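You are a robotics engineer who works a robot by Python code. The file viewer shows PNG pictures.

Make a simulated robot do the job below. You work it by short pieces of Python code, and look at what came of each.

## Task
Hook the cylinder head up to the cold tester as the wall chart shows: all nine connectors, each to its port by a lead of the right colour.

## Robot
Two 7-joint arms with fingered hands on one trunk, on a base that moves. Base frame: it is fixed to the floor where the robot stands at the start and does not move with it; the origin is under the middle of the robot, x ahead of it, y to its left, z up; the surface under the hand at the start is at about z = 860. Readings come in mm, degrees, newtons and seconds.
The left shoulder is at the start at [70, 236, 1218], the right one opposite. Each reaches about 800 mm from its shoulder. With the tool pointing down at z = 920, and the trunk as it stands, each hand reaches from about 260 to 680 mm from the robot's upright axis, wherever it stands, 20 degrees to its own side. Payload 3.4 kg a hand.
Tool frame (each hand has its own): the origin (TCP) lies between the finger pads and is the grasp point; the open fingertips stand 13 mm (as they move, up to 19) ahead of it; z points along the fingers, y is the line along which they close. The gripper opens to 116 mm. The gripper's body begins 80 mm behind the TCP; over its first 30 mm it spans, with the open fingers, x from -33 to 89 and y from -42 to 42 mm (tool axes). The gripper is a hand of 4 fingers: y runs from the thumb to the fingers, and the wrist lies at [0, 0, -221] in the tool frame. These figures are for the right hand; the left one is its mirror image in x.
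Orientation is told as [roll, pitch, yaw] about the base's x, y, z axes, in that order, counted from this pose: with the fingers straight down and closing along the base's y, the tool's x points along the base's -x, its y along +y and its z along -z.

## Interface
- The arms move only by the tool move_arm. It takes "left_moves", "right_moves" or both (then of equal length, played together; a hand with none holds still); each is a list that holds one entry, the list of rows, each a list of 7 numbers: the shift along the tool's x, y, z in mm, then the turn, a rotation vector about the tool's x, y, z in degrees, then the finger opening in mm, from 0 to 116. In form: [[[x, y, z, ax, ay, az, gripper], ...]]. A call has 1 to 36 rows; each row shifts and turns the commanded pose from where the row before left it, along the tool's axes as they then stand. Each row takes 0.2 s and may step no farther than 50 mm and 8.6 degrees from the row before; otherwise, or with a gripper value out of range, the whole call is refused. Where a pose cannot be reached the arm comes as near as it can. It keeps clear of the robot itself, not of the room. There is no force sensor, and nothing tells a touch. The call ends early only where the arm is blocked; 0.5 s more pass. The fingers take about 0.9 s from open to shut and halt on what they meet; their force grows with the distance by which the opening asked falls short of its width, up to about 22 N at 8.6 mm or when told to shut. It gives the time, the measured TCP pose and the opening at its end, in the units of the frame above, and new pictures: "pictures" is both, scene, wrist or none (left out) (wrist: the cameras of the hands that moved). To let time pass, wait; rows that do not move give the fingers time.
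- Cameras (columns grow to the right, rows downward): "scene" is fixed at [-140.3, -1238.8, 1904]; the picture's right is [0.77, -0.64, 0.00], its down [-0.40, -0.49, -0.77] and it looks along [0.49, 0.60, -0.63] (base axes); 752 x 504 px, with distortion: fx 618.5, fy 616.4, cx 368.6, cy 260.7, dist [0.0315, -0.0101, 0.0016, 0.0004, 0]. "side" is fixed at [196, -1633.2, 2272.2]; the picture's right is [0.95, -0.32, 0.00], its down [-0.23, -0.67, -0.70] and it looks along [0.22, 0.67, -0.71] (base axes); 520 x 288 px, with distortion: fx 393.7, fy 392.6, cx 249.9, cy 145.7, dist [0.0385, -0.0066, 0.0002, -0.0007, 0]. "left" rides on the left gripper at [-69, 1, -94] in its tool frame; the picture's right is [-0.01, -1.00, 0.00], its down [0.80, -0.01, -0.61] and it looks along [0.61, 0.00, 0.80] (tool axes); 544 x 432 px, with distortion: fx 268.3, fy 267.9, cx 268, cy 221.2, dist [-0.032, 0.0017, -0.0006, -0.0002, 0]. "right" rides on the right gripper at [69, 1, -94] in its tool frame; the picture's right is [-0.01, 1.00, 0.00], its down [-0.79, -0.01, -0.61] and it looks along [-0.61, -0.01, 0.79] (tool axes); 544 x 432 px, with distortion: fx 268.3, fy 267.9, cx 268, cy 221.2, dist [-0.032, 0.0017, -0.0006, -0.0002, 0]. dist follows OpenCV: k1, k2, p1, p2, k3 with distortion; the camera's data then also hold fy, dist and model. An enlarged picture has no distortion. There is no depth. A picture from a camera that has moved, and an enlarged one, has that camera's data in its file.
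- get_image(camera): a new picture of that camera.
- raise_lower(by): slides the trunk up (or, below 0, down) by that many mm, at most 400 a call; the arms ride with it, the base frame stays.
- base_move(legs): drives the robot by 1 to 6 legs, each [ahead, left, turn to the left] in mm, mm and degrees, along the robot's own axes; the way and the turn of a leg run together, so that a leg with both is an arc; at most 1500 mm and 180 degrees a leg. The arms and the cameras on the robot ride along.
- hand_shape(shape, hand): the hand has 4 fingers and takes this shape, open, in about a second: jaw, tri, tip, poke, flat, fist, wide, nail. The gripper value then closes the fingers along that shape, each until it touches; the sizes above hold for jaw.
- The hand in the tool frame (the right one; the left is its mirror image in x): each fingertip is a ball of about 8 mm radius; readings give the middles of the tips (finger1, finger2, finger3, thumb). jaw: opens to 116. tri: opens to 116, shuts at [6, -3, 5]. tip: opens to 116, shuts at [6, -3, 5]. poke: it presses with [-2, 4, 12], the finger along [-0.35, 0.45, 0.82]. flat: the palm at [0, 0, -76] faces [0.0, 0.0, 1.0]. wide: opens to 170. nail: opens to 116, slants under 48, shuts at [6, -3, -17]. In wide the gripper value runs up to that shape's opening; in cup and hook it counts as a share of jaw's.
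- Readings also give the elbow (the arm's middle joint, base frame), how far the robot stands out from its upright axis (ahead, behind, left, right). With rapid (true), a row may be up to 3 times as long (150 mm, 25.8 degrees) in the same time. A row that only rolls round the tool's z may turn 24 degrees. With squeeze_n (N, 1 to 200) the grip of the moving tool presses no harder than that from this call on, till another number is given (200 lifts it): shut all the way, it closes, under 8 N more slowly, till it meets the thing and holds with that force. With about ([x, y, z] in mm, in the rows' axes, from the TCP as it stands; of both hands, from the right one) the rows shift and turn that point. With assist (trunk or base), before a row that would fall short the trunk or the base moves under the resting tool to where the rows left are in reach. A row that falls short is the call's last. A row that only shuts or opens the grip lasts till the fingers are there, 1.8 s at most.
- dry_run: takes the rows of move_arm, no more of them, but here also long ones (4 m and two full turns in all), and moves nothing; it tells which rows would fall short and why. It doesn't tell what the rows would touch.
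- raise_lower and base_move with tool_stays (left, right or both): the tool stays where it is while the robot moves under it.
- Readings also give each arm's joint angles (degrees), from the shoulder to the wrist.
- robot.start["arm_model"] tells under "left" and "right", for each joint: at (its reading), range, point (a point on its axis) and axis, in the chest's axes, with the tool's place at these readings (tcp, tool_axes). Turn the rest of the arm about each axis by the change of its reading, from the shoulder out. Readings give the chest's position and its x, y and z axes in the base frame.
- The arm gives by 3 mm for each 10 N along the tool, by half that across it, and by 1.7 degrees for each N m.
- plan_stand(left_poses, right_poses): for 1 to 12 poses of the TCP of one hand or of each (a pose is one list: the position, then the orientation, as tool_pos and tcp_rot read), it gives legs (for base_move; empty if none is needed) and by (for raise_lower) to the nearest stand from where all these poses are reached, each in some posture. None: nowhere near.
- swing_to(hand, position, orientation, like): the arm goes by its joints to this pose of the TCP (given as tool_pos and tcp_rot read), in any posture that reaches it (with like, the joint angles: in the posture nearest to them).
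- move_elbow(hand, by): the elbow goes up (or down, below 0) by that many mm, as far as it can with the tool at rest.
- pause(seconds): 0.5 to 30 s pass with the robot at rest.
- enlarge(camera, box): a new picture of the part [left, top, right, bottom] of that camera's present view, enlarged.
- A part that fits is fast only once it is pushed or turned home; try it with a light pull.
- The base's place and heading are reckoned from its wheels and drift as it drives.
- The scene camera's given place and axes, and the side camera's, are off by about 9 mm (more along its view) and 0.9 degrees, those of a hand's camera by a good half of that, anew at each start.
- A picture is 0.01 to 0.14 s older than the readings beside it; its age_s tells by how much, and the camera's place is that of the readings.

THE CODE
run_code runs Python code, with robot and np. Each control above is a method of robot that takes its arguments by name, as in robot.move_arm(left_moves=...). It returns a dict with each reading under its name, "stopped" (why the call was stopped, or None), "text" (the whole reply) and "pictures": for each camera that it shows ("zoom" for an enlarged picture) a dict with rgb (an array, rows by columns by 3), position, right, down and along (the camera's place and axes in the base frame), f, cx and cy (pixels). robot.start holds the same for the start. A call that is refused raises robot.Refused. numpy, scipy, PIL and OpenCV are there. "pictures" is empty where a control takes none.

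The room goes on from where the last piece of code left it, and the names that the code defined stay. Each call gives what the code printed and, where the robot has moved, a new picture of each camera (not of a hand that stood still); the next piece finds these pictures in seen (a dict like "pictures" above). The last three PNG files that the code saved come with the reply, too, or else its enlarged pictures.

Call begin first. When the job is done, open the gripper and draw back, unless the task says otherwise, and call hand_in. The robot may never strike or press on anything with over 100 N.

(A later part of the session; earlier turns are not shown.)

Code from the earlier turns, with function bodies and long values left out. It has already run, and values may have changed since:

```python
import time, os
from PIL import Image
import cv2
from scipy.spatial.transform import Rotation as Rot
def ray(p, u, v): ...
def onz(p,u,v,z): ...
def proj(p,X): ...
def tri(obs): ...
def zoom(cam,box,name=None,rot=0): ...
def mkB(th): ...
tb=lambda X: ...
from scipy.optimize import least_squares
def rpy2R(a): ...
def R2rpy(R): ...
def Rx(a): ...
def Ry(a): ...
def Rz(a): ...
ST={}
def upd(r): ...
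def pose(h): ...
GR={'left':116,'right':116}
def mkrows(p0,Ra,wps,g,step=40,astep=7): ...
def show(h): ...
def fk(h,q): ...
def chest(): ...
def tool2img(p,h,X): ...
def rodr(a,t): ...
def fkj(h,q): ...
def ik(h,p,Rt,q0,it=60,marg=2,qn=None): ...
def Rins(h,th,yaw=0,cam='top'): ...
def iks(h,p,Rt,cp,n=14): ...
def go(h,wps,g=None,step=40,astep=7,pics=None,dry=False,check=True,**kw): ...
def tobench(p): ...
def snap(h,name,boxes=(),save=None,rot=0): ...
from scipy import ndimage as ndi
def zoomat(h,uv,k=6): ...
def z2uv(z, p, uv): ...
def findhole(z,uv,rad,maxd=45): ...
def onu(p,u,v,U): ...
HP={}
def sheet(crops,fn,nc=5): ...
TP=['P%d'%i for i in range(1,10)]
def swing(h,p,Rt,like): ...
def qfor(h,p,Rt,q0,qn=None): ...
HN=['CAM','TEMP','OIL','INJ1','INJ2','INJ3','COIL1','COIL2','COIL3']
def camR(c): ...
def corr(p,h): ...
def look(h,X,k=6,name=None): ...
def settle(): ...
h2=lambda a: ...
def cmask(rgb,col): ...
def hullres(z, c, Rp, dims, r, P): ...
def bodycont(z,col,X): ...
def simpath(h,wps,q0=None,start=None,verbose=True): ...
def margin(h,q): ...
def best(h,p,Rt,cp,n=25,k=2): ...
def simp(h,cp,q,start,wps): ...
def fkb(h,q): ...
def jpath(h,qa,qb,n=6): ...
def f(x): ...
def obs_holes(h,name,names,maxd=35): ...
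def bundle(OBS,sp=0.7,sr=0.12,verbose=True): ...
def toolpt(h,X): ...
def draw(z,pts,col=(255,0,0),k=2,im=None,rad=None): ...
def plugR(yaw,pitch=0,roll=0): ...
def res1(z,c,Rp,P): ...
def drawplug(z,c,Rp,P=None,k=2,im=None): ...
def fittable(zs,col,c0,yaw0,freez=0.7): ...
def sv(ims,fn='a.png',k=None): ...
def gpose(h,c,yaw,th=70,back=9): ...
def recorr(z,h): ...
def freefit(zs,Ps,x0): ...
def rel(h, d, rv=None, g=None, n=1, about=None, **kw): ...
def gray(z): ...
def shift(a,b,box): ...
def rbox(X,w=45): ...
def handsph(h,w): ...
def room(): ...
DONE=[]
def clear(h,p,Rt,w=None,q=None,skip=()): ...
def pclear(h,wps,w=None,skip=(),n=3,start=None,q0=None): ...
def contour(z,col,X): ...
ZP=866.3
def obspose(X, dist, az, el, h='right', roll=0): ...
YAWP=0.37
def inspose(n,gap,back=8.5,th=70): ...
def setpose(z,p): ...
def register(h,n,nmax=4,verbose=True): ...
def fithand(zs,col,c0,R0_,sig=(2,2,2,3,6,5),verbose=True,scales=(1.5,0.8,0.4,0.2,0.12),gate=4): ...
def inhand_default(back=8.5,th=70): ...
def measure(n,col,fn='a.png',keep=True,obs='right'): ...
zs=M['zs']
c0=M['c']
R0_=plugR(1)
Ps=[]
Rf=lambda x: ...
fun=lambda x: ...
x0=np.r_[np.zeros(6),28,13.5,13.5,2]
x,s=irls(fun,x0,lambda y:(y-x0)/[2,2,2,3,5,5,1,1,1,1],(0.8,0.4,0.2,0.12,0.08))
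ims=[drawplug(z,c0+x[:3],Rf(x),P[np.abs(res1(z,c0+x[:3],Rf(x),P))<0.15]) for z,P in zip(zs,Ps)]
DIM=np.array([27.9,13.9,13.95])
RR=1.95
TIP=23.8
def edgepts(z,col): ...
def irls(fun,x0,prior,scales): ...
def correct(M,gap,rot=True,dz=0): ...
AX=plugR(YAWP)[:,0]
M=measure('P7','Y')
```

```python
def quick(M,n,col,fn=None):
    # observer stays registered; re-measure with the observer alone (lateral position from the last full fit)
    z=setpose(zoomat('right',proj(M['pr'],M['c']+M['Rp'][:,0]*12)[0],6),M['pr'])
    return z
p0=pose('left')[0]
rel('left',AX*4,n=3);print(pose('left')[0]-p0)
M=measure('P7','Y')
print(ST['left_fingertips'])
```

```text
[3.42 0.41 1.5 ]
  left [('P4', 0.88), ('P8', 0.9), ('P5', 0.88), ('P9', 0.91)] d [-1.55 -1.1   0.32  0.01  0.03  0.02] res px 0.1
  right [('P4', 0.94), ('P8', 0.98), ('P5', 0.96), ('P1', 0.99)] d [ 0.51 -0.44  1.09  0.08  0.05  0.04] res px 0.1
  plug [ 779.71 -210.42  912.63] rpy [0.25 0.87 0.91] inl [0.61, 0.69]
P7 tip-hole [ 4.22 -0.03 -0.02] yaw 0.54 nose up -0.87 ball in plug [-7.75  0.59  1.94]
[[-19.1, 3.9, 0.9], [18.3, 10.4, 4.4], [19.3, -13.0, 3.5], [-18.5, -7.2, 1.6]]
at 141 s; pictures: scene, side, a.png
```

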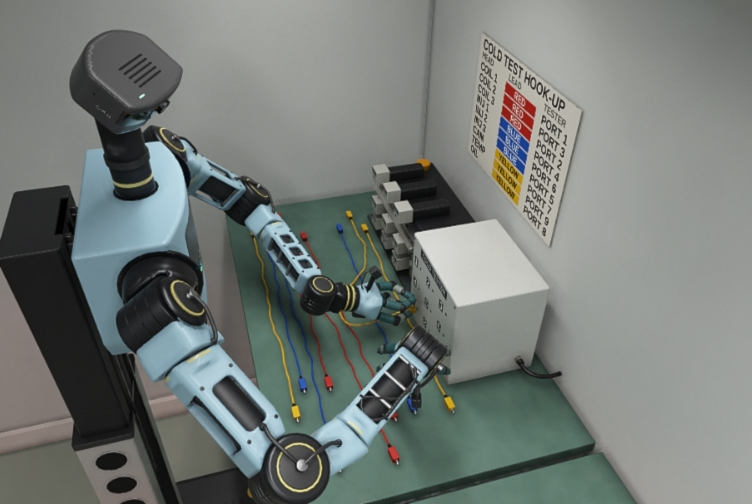

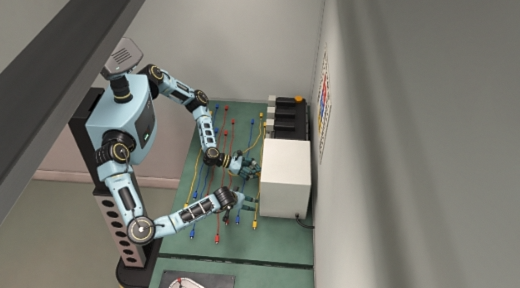

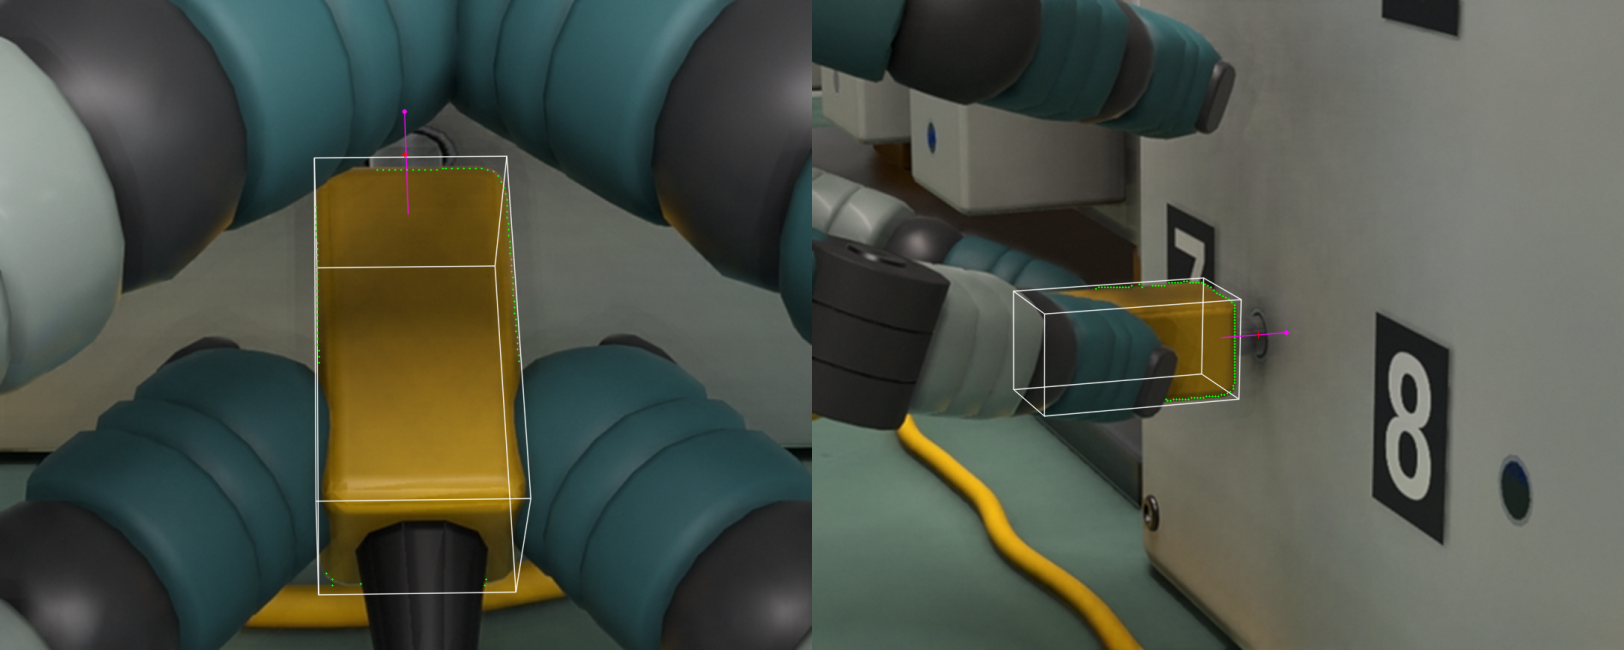

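```python
p0=pose('left')[0]
rel('left',AX*4,n=3);print(pose('left')[0]-p0)
M=measure('P7','Y')
print(ST['left_fingertips'])
```

```text
[ 2.59 -0.17 -2.8 ]
  left [('P4', 0.87), ('P5', 0.86), ('P9', 0.91)] d [-0.02 -0.6  -0.56 -0.02  0.07  0.01] res px 0.1
  right [('P7', 1.08), ('P4', 0.95), ('P8', 0.97), ('P5', 0.96)] d [ 0.43 -0.94  1.11 -0.04  0.07  0.03] res px 3.2
  plug [ 781.46 -210.84  912.89] rpy [-0.4   0.15  1.68] inl [0.57, 0.86]
P7 tip-hole [ 5.97 -0.14  0.53] yaw 1.31 nose up -0.15 ball in plug [-6.87  0.89 -1.01]
[[-19.1, 3.9, 0.9], [19.0, 10.8, 3.1], [19.3, -13.0, 3.5], [-18.5, -7.2, 1.6]]
at 150 s; pictures: scene, side, a.png
```

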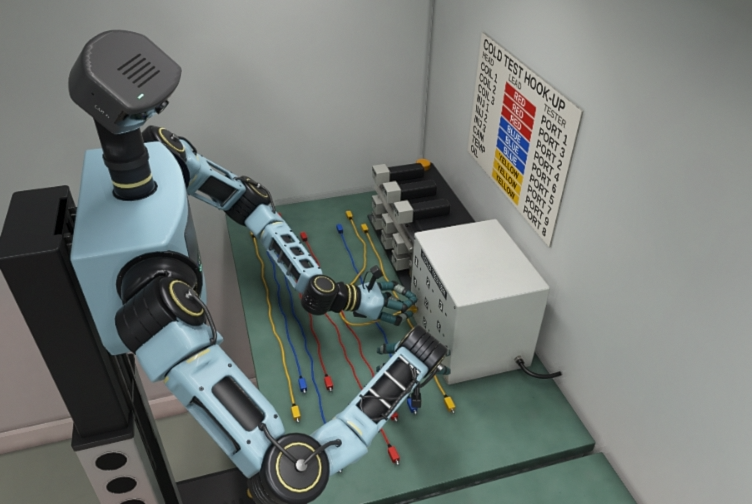

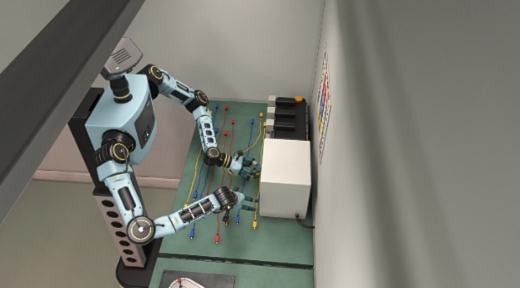

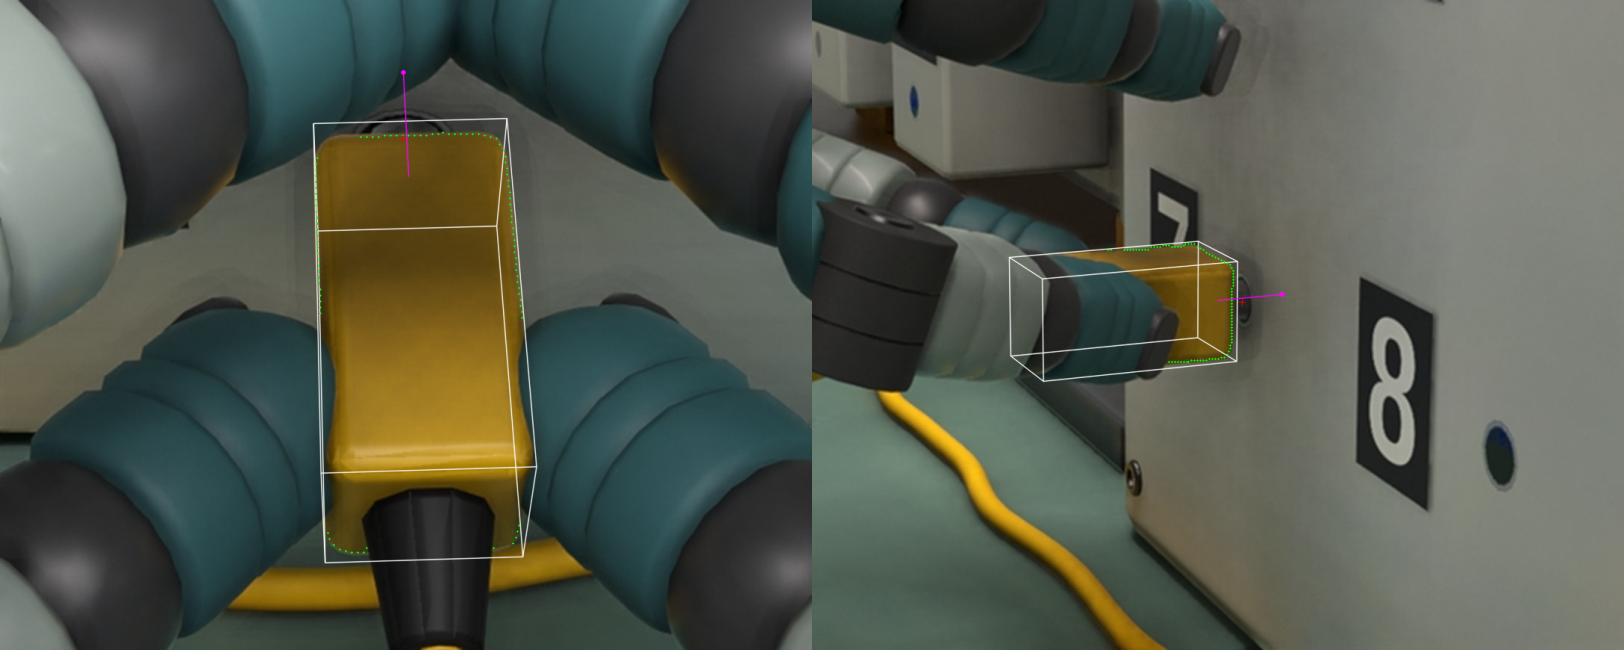

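```python
_reg=register
def register(h,n,nmax=4,verbose=True):
    DONE.append(n)
    try: return _reg(h,n,nmax,verbose)
    finally: DONE.pop()
def seq(ds,g=None,h='left',**kw):
    p,Rc=pose(h)
    if g is None: g=GR[h]
    GR[h]=g
    rows=[[*map(float,Rc.T@np.array(d,float)),0,0,0,float(g)] for d in ds]
    r=upd(robot.move_arm(**{h+'_moves':[rows]},**kw));return r
rel('left',[0,0,0],g=0);print(ST['left_gripper_width'],ST['left_fingertips'])
r=seq([AX*2.5,AX*2.5]);print(pose('left')[0],r['time'])
z=look('right',HP['P7']-[12,0,0],6,'b.png')
r=seq([-AX*2.5,-AX*2.5]);print(pose('left')[0],r['time'])
M=measure('P7','Y')
print(ST['left_fingertips'])
```

```text
11.5 [[-19.1, 3.9, 0.9], [19.0, 10.8, 3.1], [19.3, -13.0, 3.5], [-19.0, -7.5, 1.5]]
[ 780.93 -210.52  931.9 ] 158.4
[ 780.5  -210.27  931.7 ] 161.2
  left [('P4', 0.87), ('P5', 0.86), ('P9', 0.91)] d [-1.24 -0.21 -0.51  0.05  0.06  0.01] res px 0.2
  right [('P4', 0.96), ('P8', 0.98), ('P5', 0.95), ('P1', 1.0)] d [ 0.49 -0.54  0.98  0.07  0.06  0.04] res px 0.1
  plug [ 785.51 -210.59  912.47] rpy [-0.42  1.04  1.67] inl [0.67, 0.69]
P7 tip-hole [10.01  0.08 -0.26] yaw 1.3 nose up -1.04 ball in plug [-7.8   0.59 -0.12]
[[-19.1, 3.9, 0.9], [19.0, 10.8, 3.1], [18.9, -13.0, 1.8], [-19.0, -7.5, 1.5]]
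at 168 s; pictures: scene, left, side, b.png, a.png
```

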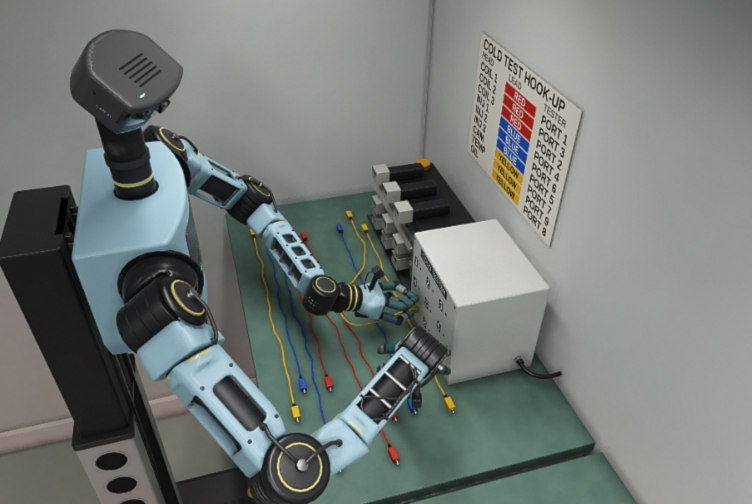

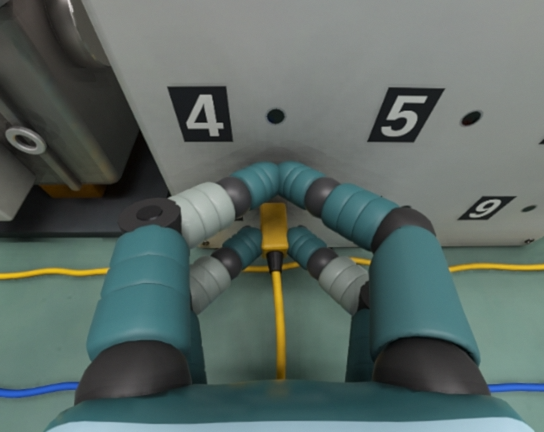

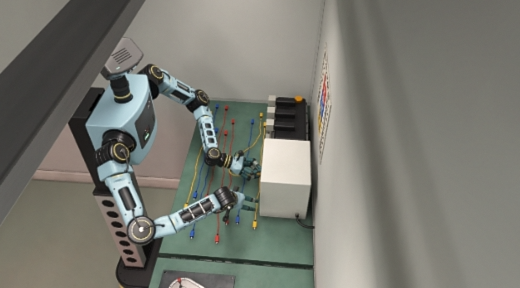

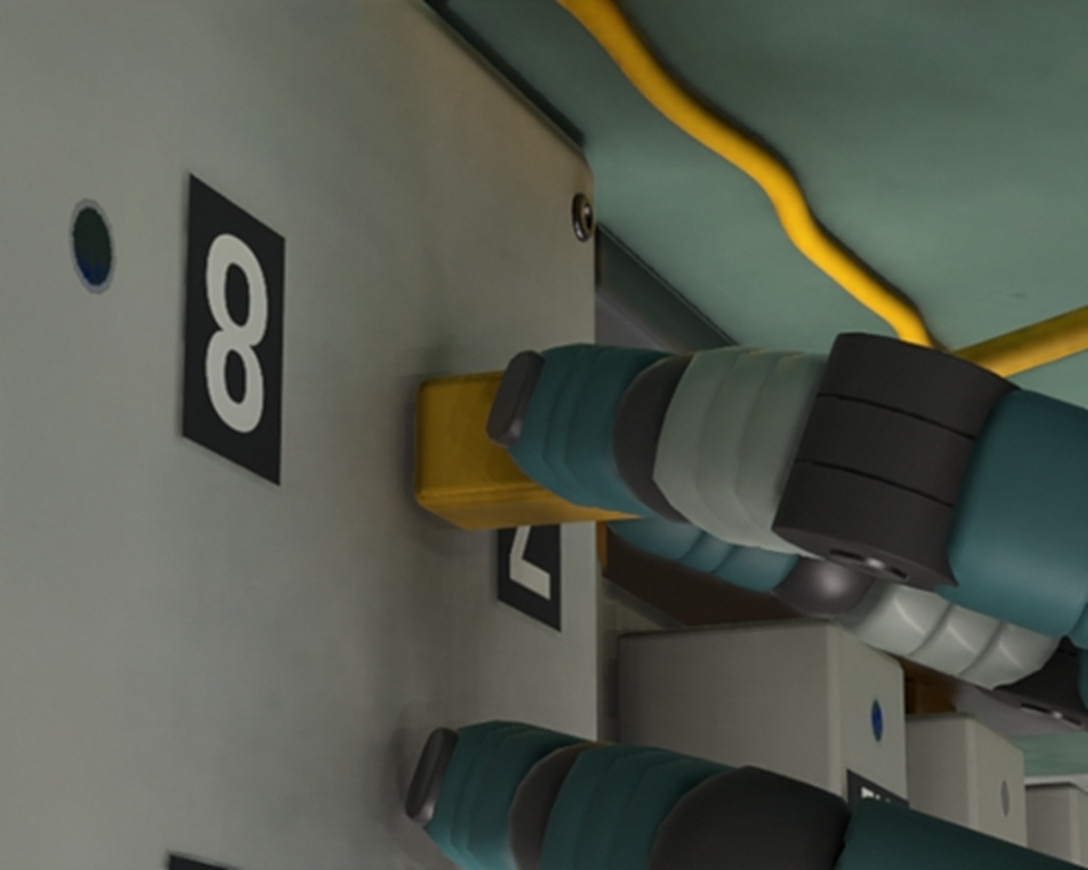

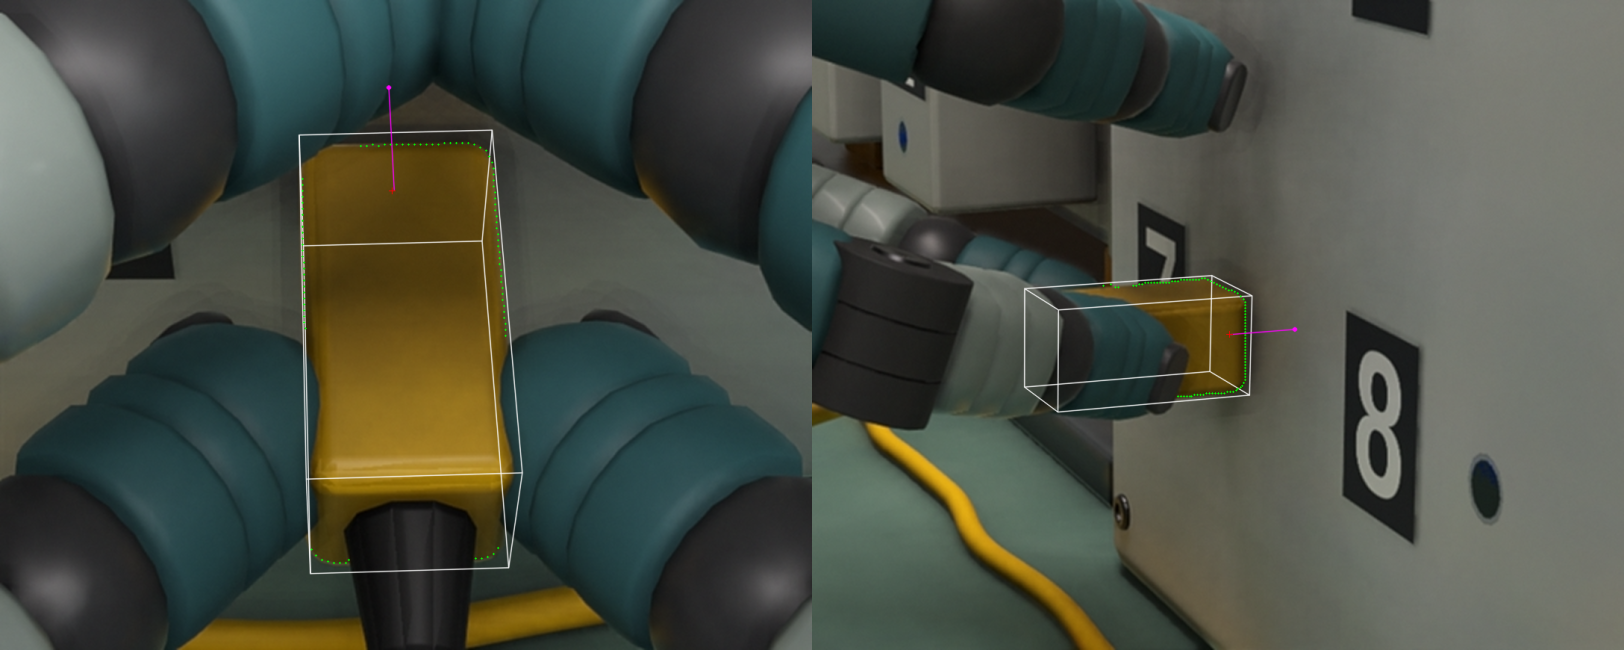

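```python
r=seq([-AX*2,-AX*1.7]);print(pose('left')[0],r['time'])
M=measure('P7','Y')
r=seq([AX*2.0]);print(pose('left')[0])
rel('left',[0,0,0],g=28)
rel('left',-AX*22+[0,0,6],n=3)
c0=HP['P7']-AX*14
def seated(n,col,hs=('left','right'),fn='b.png'):
    c0=HP[n]-AX*14;zs=[]
    for h in hs:
        p,ob=register(h,n,verbose=False);zs.append(setpose(zoomat(h,proj(p,c0)[0],5 if h=='left' else 6),p))
    c,Rp,ims=fithand(zs,col,c0,plugR(YAWP),sig=(3,0.5,0.5,4,3,3),verbose=False,gate=3)
    d=plugR(YAWP).T@(c+Rp[:,0]*TIP-HP[n]);print(n,'seated depth',d,'rpy',Rot.from_matrix(Rp).as_euler('xyz',degrees=True))
    sv([im if h=='left' else im[::-1,::-1] for h,im in zip(hs,ims)],fn);return d
seated('P7','Y')
```

```text
[ 780.97 -211.6   932.4 ] 171.0
  left [('P4', 0.88), ('P5', 0.88), ('P9', 0.92)] d [-0.18  0.48 -0.14  0.01  0.02 -0.04] res px 0.1
  right [('P4', 0.93), ('P8', 0.97), ('P5', 0.95), ('P1', 0.98)] d [0.78 0.13 0.04 0.01 0.05 0.06] res px 0.1
  plug [ 785.5  -210.53  912.58] rpy [-0.25  1.27  1.68] inl [0.71, 0.71]
P7 tip-hole [10.    0.15 -0.24] yaw 1.31 nose up -1.27 ball in plug [-7.24 -0.81  0.43]
[ 780.92 -211.73  932.1 ]
P7 seated depth [9.99 0.11 0.19] rpy [ 0.43 -0.57  1.36]
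at 183 s; pictures: scene, left, side, a.png, b.png
```

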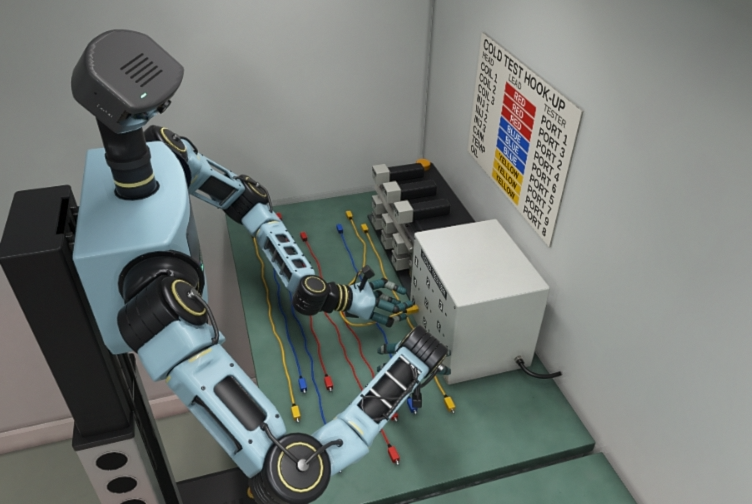

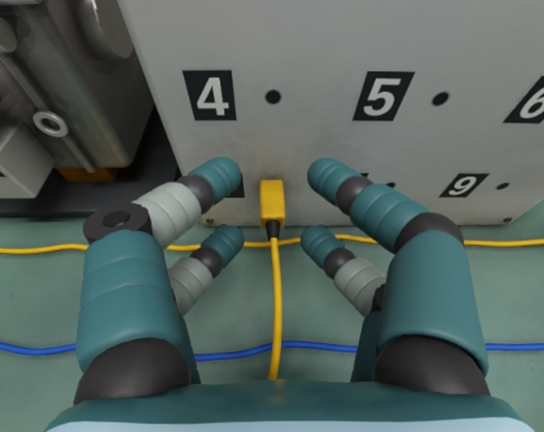

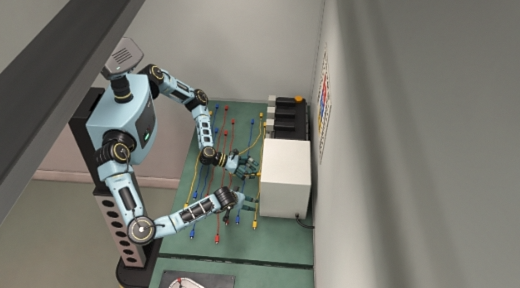

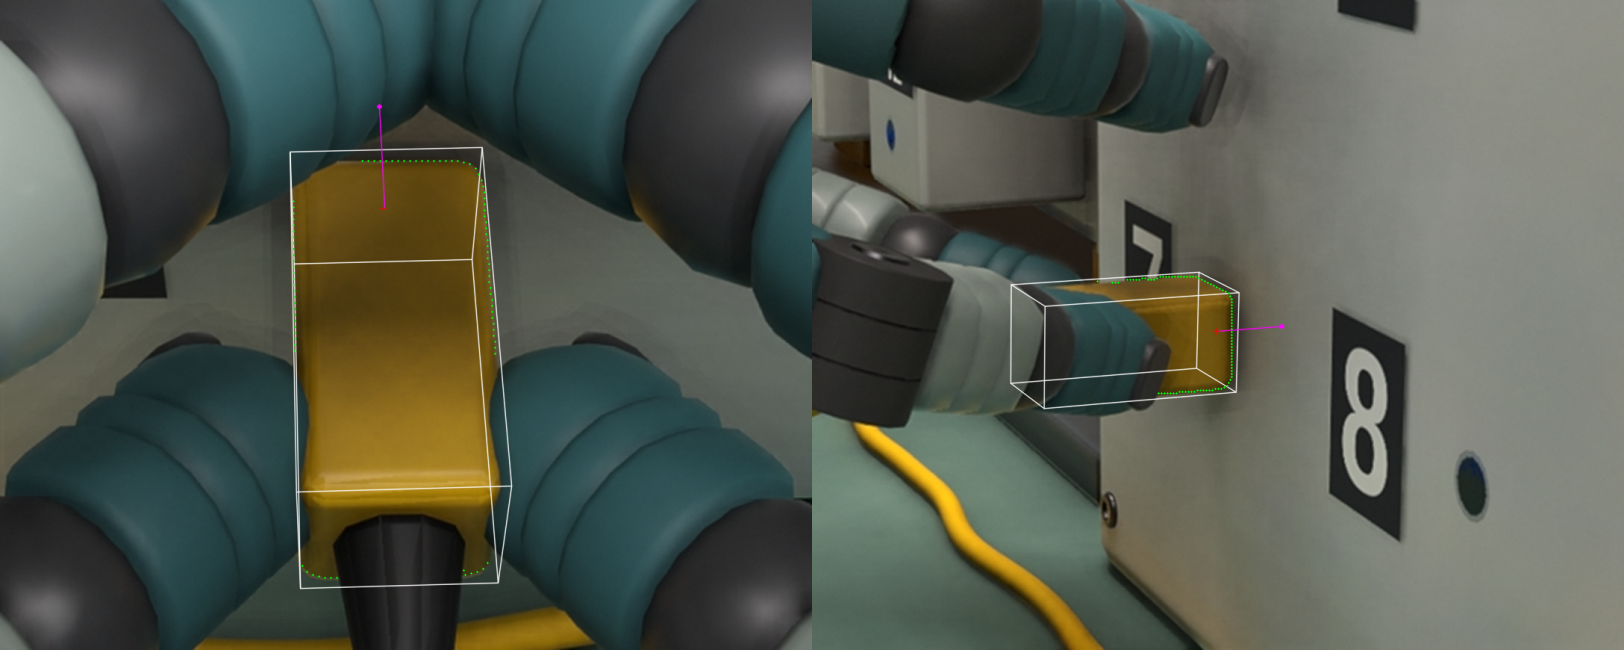

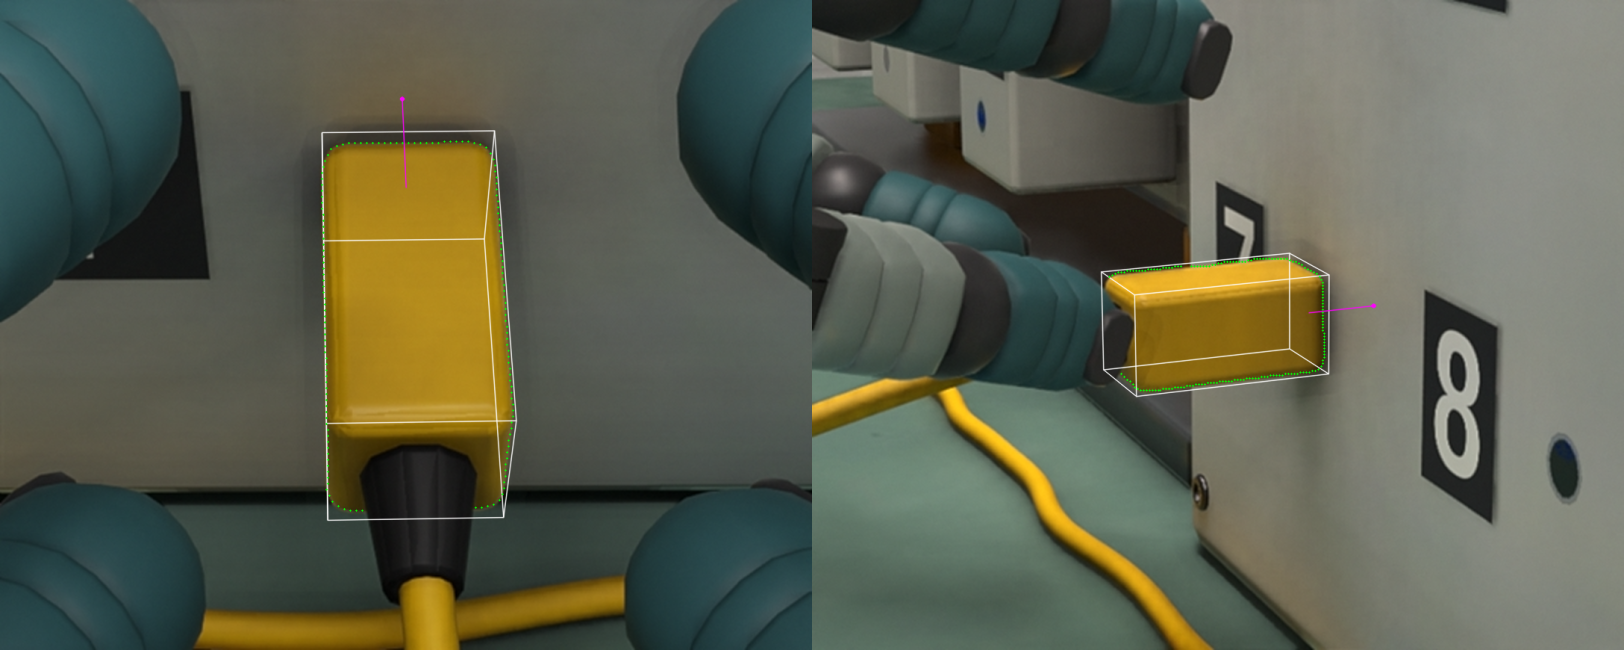

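```python
DONE.append('P7')
p,Rc=pose('left')
wp=[(p+[-15,0,40],Rc),((700,-130,1060),Rins('left',70,-25))];pclear('left',wp,w=60);go('left',wp[:1]);go('left',wp[1:],g=116);show('left')
def overview(fn='c.png',box=(220,150,520,480)):
    z=zoom('scene',box);Image.fromarray(cv2.resize(z['rgb'],None,fx=1.6,fy=1.6,interpolation=cv2.INTER_CUBIC)).save(fn)
go('right',[((690,-520,1000),Rins('right',20,80,'back'))]);show('right')
overview('c.png',(220,190,520,390))
c=np.array([787,-457,ZP]);z=look('right',c,3.5)
def fittable(zs,col,c0,yaw0,freez=0.4):
    c0=np.array([c0[0],c0[1],ZP]);Ps=[]
    for z in zs:
        P,cm=contour(z,col,c0);Ps.append(P)
        if z is zs[0]: c0=onz(z,*cm,ZP)
    bs=None
    for dy in(-30,0,30):
        fun=lambda x:np.concatenate([res1(z,x[:3],plugR(x[3]),P) for z,P in zip(zs,Ps)])
        x,s=irls(fun,np.r_[c0,yaw0+dy],lambda y:np.array([(y[2]-ZP)/freez*6]),(3,1,0.4))
        cost=np.log1p((fun(x)/0.4)**2).sum()
        if bs is None or cost<bs[0]: bs=(cost,x)
    x=bs[1];Ps=[]
    for z in zs:
        P=edgepts(z,col);P=P[np.abs(res1(z,x[:3],plugR(x[3]),P))<1.5];Ps.append(P[::max(1,len(P)//200)])
    x,s=irls(fun,x,lambda y:np.array([(y[2]-ZP)/freez*6]),(0.5,0.3))
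    rs=[res1(z,x[:3],plugR(x[3]),P) for z,P in zip(zs,Ps)]
    print('plug on table',x,'inliers',[round(float((np.abs(r)<0.35).mean()),2) for r in rs])
    return x[:3],x[3],[drawplug(z,x[:3],plugR(x[3]),P) for z,P in zip(zs,Ps)]
ZP=865.8
c,yaw,ims=fittable([z],'Y',c,-90);sv(ims)
```

```text
left clear [('plugP7', 23.6), ('tester', 27.4), ('table', 65.5)] ikerr 0.3 q [ 47.  73. -84. 135. 160.  39.  -1.]
left pos [ 700.24 -128.14 1058.8 ] rpy [ -0.5  -69.9  -24.56] w 115.1 q [45.8, 73.8, -82.4, 135.8, 159.3, 38.9, -0.8] elbow [ 367.57  214.2  1229.1 ]
right pos [ 691.69 -521.02 1001.2 ] rpy [  0.1  -20.1   79.94] w 115.8 q [43.2, 61.7, -48.7, 103.7, 84.5, -79.1, -137.1] elbow [ 410.51 -743.12 1201.8 ]
plug on table [ 787.15 -453.09  865.8   -87.93] inliers [0.66]
at 187 s; pictures: scene, right, left, side, c.png, a.png
```

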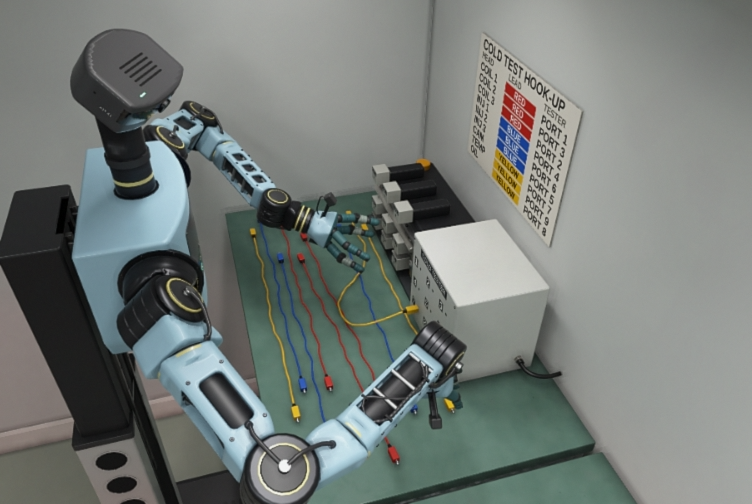

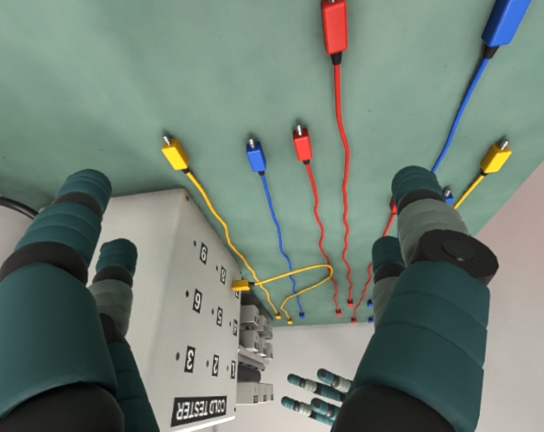

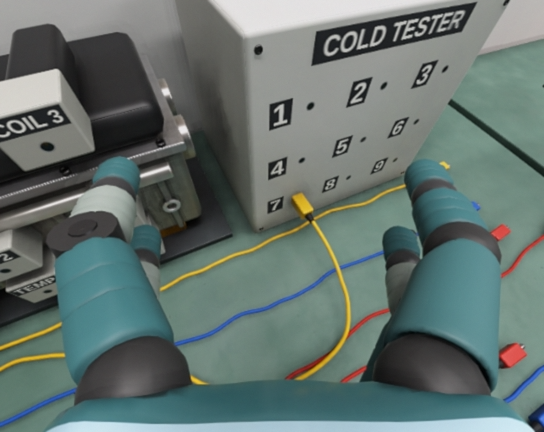

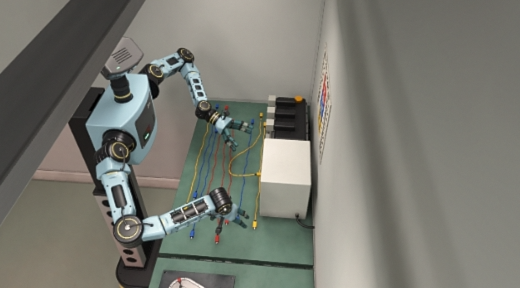

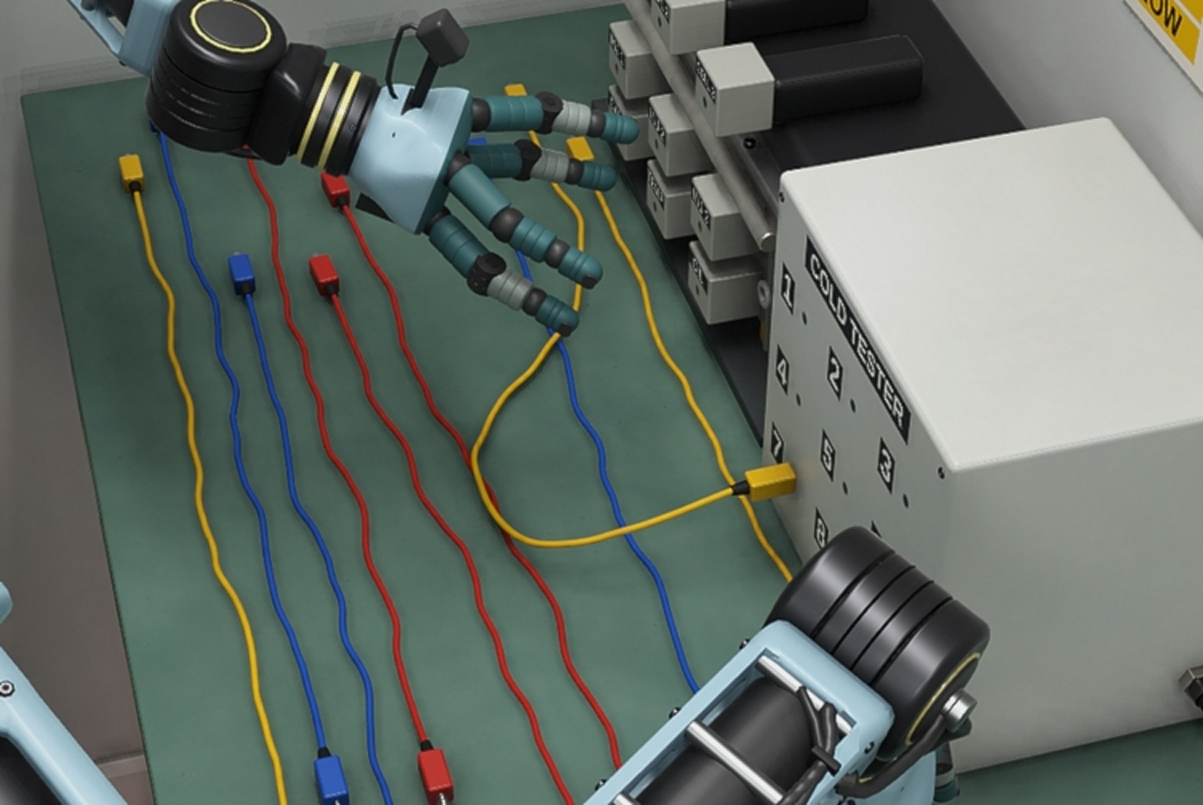

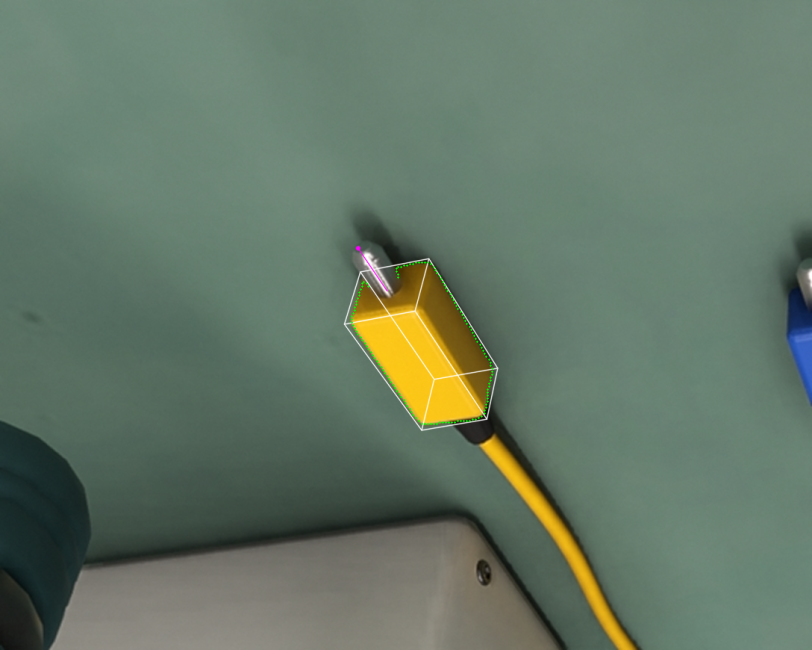

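```python
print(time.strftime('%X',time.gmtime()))
wp=[((560,-700,1120),Rins('right',20,60,'back'))];pclear('right',wp);go('right',wp)
wp=[((700,-100,1200),Rins('left',80,-30))];pclear('left',wp);go('left',wp)
zt=tobench(zoom('scene',[395,240,465,370]));zh=tobench(zoom('scene',[350,160,430,280]))
ims=[]
for z in(zt,zh):
    im=draw(z,np.array([HP[n] for n in TP+HN]),k=2);ims.append(im)
Image.fromarray(ims[0]).save('a.png');Image.fromarray(ims[1]).save('b.png')
```

```text
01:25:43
right clear [('tester', 123.4), ('table', 131.0), ('wallB', 255.5)] ikerr 0.0 q [  43.  120.  -53.  119.  125.  -65. -152.]
left clear [('COIL3', 56.2), ('wallL', 76.3), ('rail', 86.6)] ikerr 6.1 q [  99.   91. -116.  143.  163.   23.    6.]
Traceback (most recent call last):
  File "code55", line 4, in <module>
    wp=[((700,-100,1200),Rins('left',80,-30))];pclear('left',wp);go('left',wp)
                                                                 ~~^^^^^^^^^^^
  File "code10", line 11, in go
    if not r['text'].startswith('every row is in reach'): raise RuntimeError(r['text'])
                                                          ^^^^^^^^^^^^^^^^^^^^^^^^^^^^^
RuntimeError: left hand would fall short: row 4 (row 4: joint 4, 5 at its end (1 is at the shoulder); short by 33.0 mm and 2.0 degrees; the last pose is in reach with the trunk moved by 50.0 mm; with assist the robot looks for a place from which the rows are in reach)
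left fingertips at the last pose, as now bent (base frame): [[657.0, -341.0, 1217.0], [654.0, -335.0, 1180.0], [547.0, -414.0, 1180.0], [551.0, -419.0, 1217.0]]
at 189 s; pictures: scene, right, side
```

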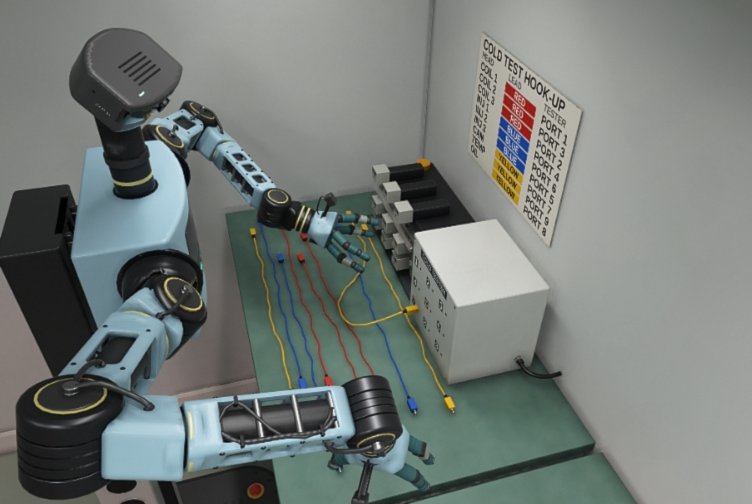

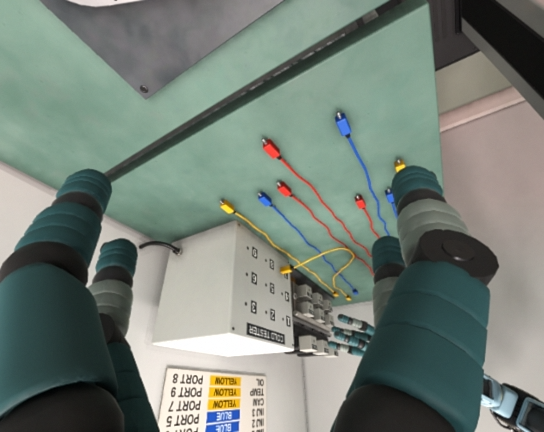

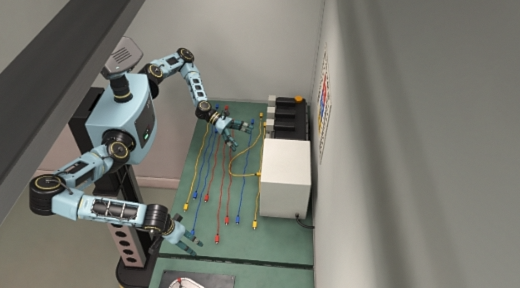

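```python
show('right')
RPARK=((300,-760,1130),Rins('right',0,10,'back'))
wp=[RPARK];pclear('right',wp);go('right',wp);show('right')
wp=[((800,-150,1230),Rins('left',85,-25))];pclear('left',[((720,-130,1160),Rins('left',85,-25))]+wp);go('left',[((720,-130,1160),Rins('left',85,-25))]+wp)
zt=tobench(zoom('scene',[395,240,465,370]));zh=tobench(zoom('scene',[350,160,430,280]))
ims=[]
for z in(zt,zh):
    im=draw(z,np.array([HP[n] for n in TP+HN]),k=2);ims.append(im)
Image.fromarray(ims[0]).save('a.png');Image.fromarray(ims[1]).save('b.png')
```

```text
right pos [ 558.19 -702.09 1118.5 ] rpy [  0.1  -19.9   59.64] w 115.8 q [45.3, 120.3, -54.8, 119.8, 124.0, -64.9, -151.5] elbow [ 222.82 -760.   1396.6 ]
right clear [('table', 241.8), ('tester', 366.3), ('wallB', 398.1)] ikerr 50.2 q [  88.  146.  -81.  133.   98. -103. -113.]
Traceback (most recent call last):
  File "code56", line 4, in <module>
    wp=[RPARK];pclear('right',wp);go('right',wp);show('right')
                                  ~~^^^^^^^^^^^^
  File "code10", line 11, in go
    if not r['text'].startswith('every row is in reach'): raise RuntimeError(r['text'])
                                                          ^^^^^^^^^^^^^^^^^^^^^^^^^^^^^
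RuntimeError: right hand would fall short: row 6, 7, 8 (row 6: joint 2, 6 at its end (1 is at the shoulder); short by 18.0 mm and 4.0 degrees; another posture of the arm reaches the last pose; with assist the robot looks for a place from which the rows are in reach)
right fingertips at the last pose, as now bent (base frame): [[-34.0, -748.0, 1125.0], [3.0, -757.0, 1125.0], [-28.0, -885.0, 1125.0], [-65.0, -876.0, 1125.0]]
at 189 s; pictures: scene, side
```

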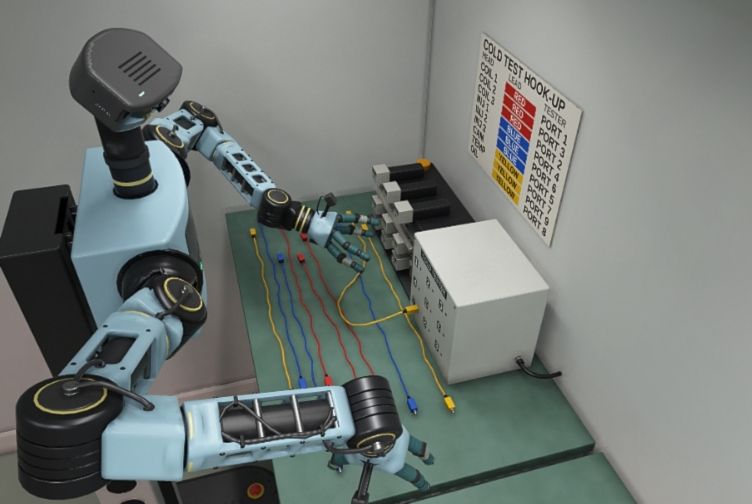

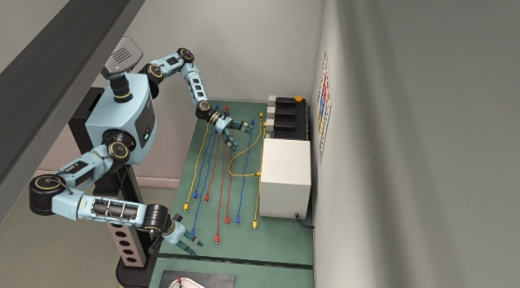

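```python
RPARK=((540,-880,1090),Rins('right',10,40,'back'))
wp=[RPARK];pclear('right',wp);go('right',wp);show('right')
wp=[((730,-140,1150),Rins('left',85,-30)),((800,-150,1230),Rins('left',90.5,-25))];pclear('left',wp);go('left',wp);show('left')
zt=tobench(zoom('scene',[395,240,465,370]));zh=tobench(zoom('scene',[350,160,430,280]))
ims=[]
for z in(zt,zh):
    im=draw(z,np.array([HP[n] for n in TP+HN]),k=2);ims.append(im)
Image.fromarray(ims[0]).save('a.png');Image.fromarray(ims[1]).save('b.png')
```

```text
right clear [('table', 216.0), ('tester', 367.6), ('wallB', 384.8)] ikerr 0.3 q [  38.  115.  -58.   90.  119.  -69. -155.]
right pos [ 540.83 -879.49 1090.7 ] rpy [  0.2  -10.1   40.24] w 115.8 q [37.8, 115.8, -57.6, 90.9, 120.3, -69.4, -154.6] elbow [ 247.75 -770.23 1383.  ]
left clear [('COIL3', 48.6), ('body', 78.5), ('rail', 82.1)] ikerr 0.3 q [ 64.  64. -76. 126. 163.  35.   2.]
left pos [ 799.62 -151.17 1229.7 ] rpy [168.7  -89.5  166.14] w 115.1 q [62.3, 64.1, -73.9, 125.7, 163.4, 34.7, 1.6] elbow [ 421.74  194.11 1237.6 ]
at 193 s; pictures: scene, right, left, side, a.png, b.png
```

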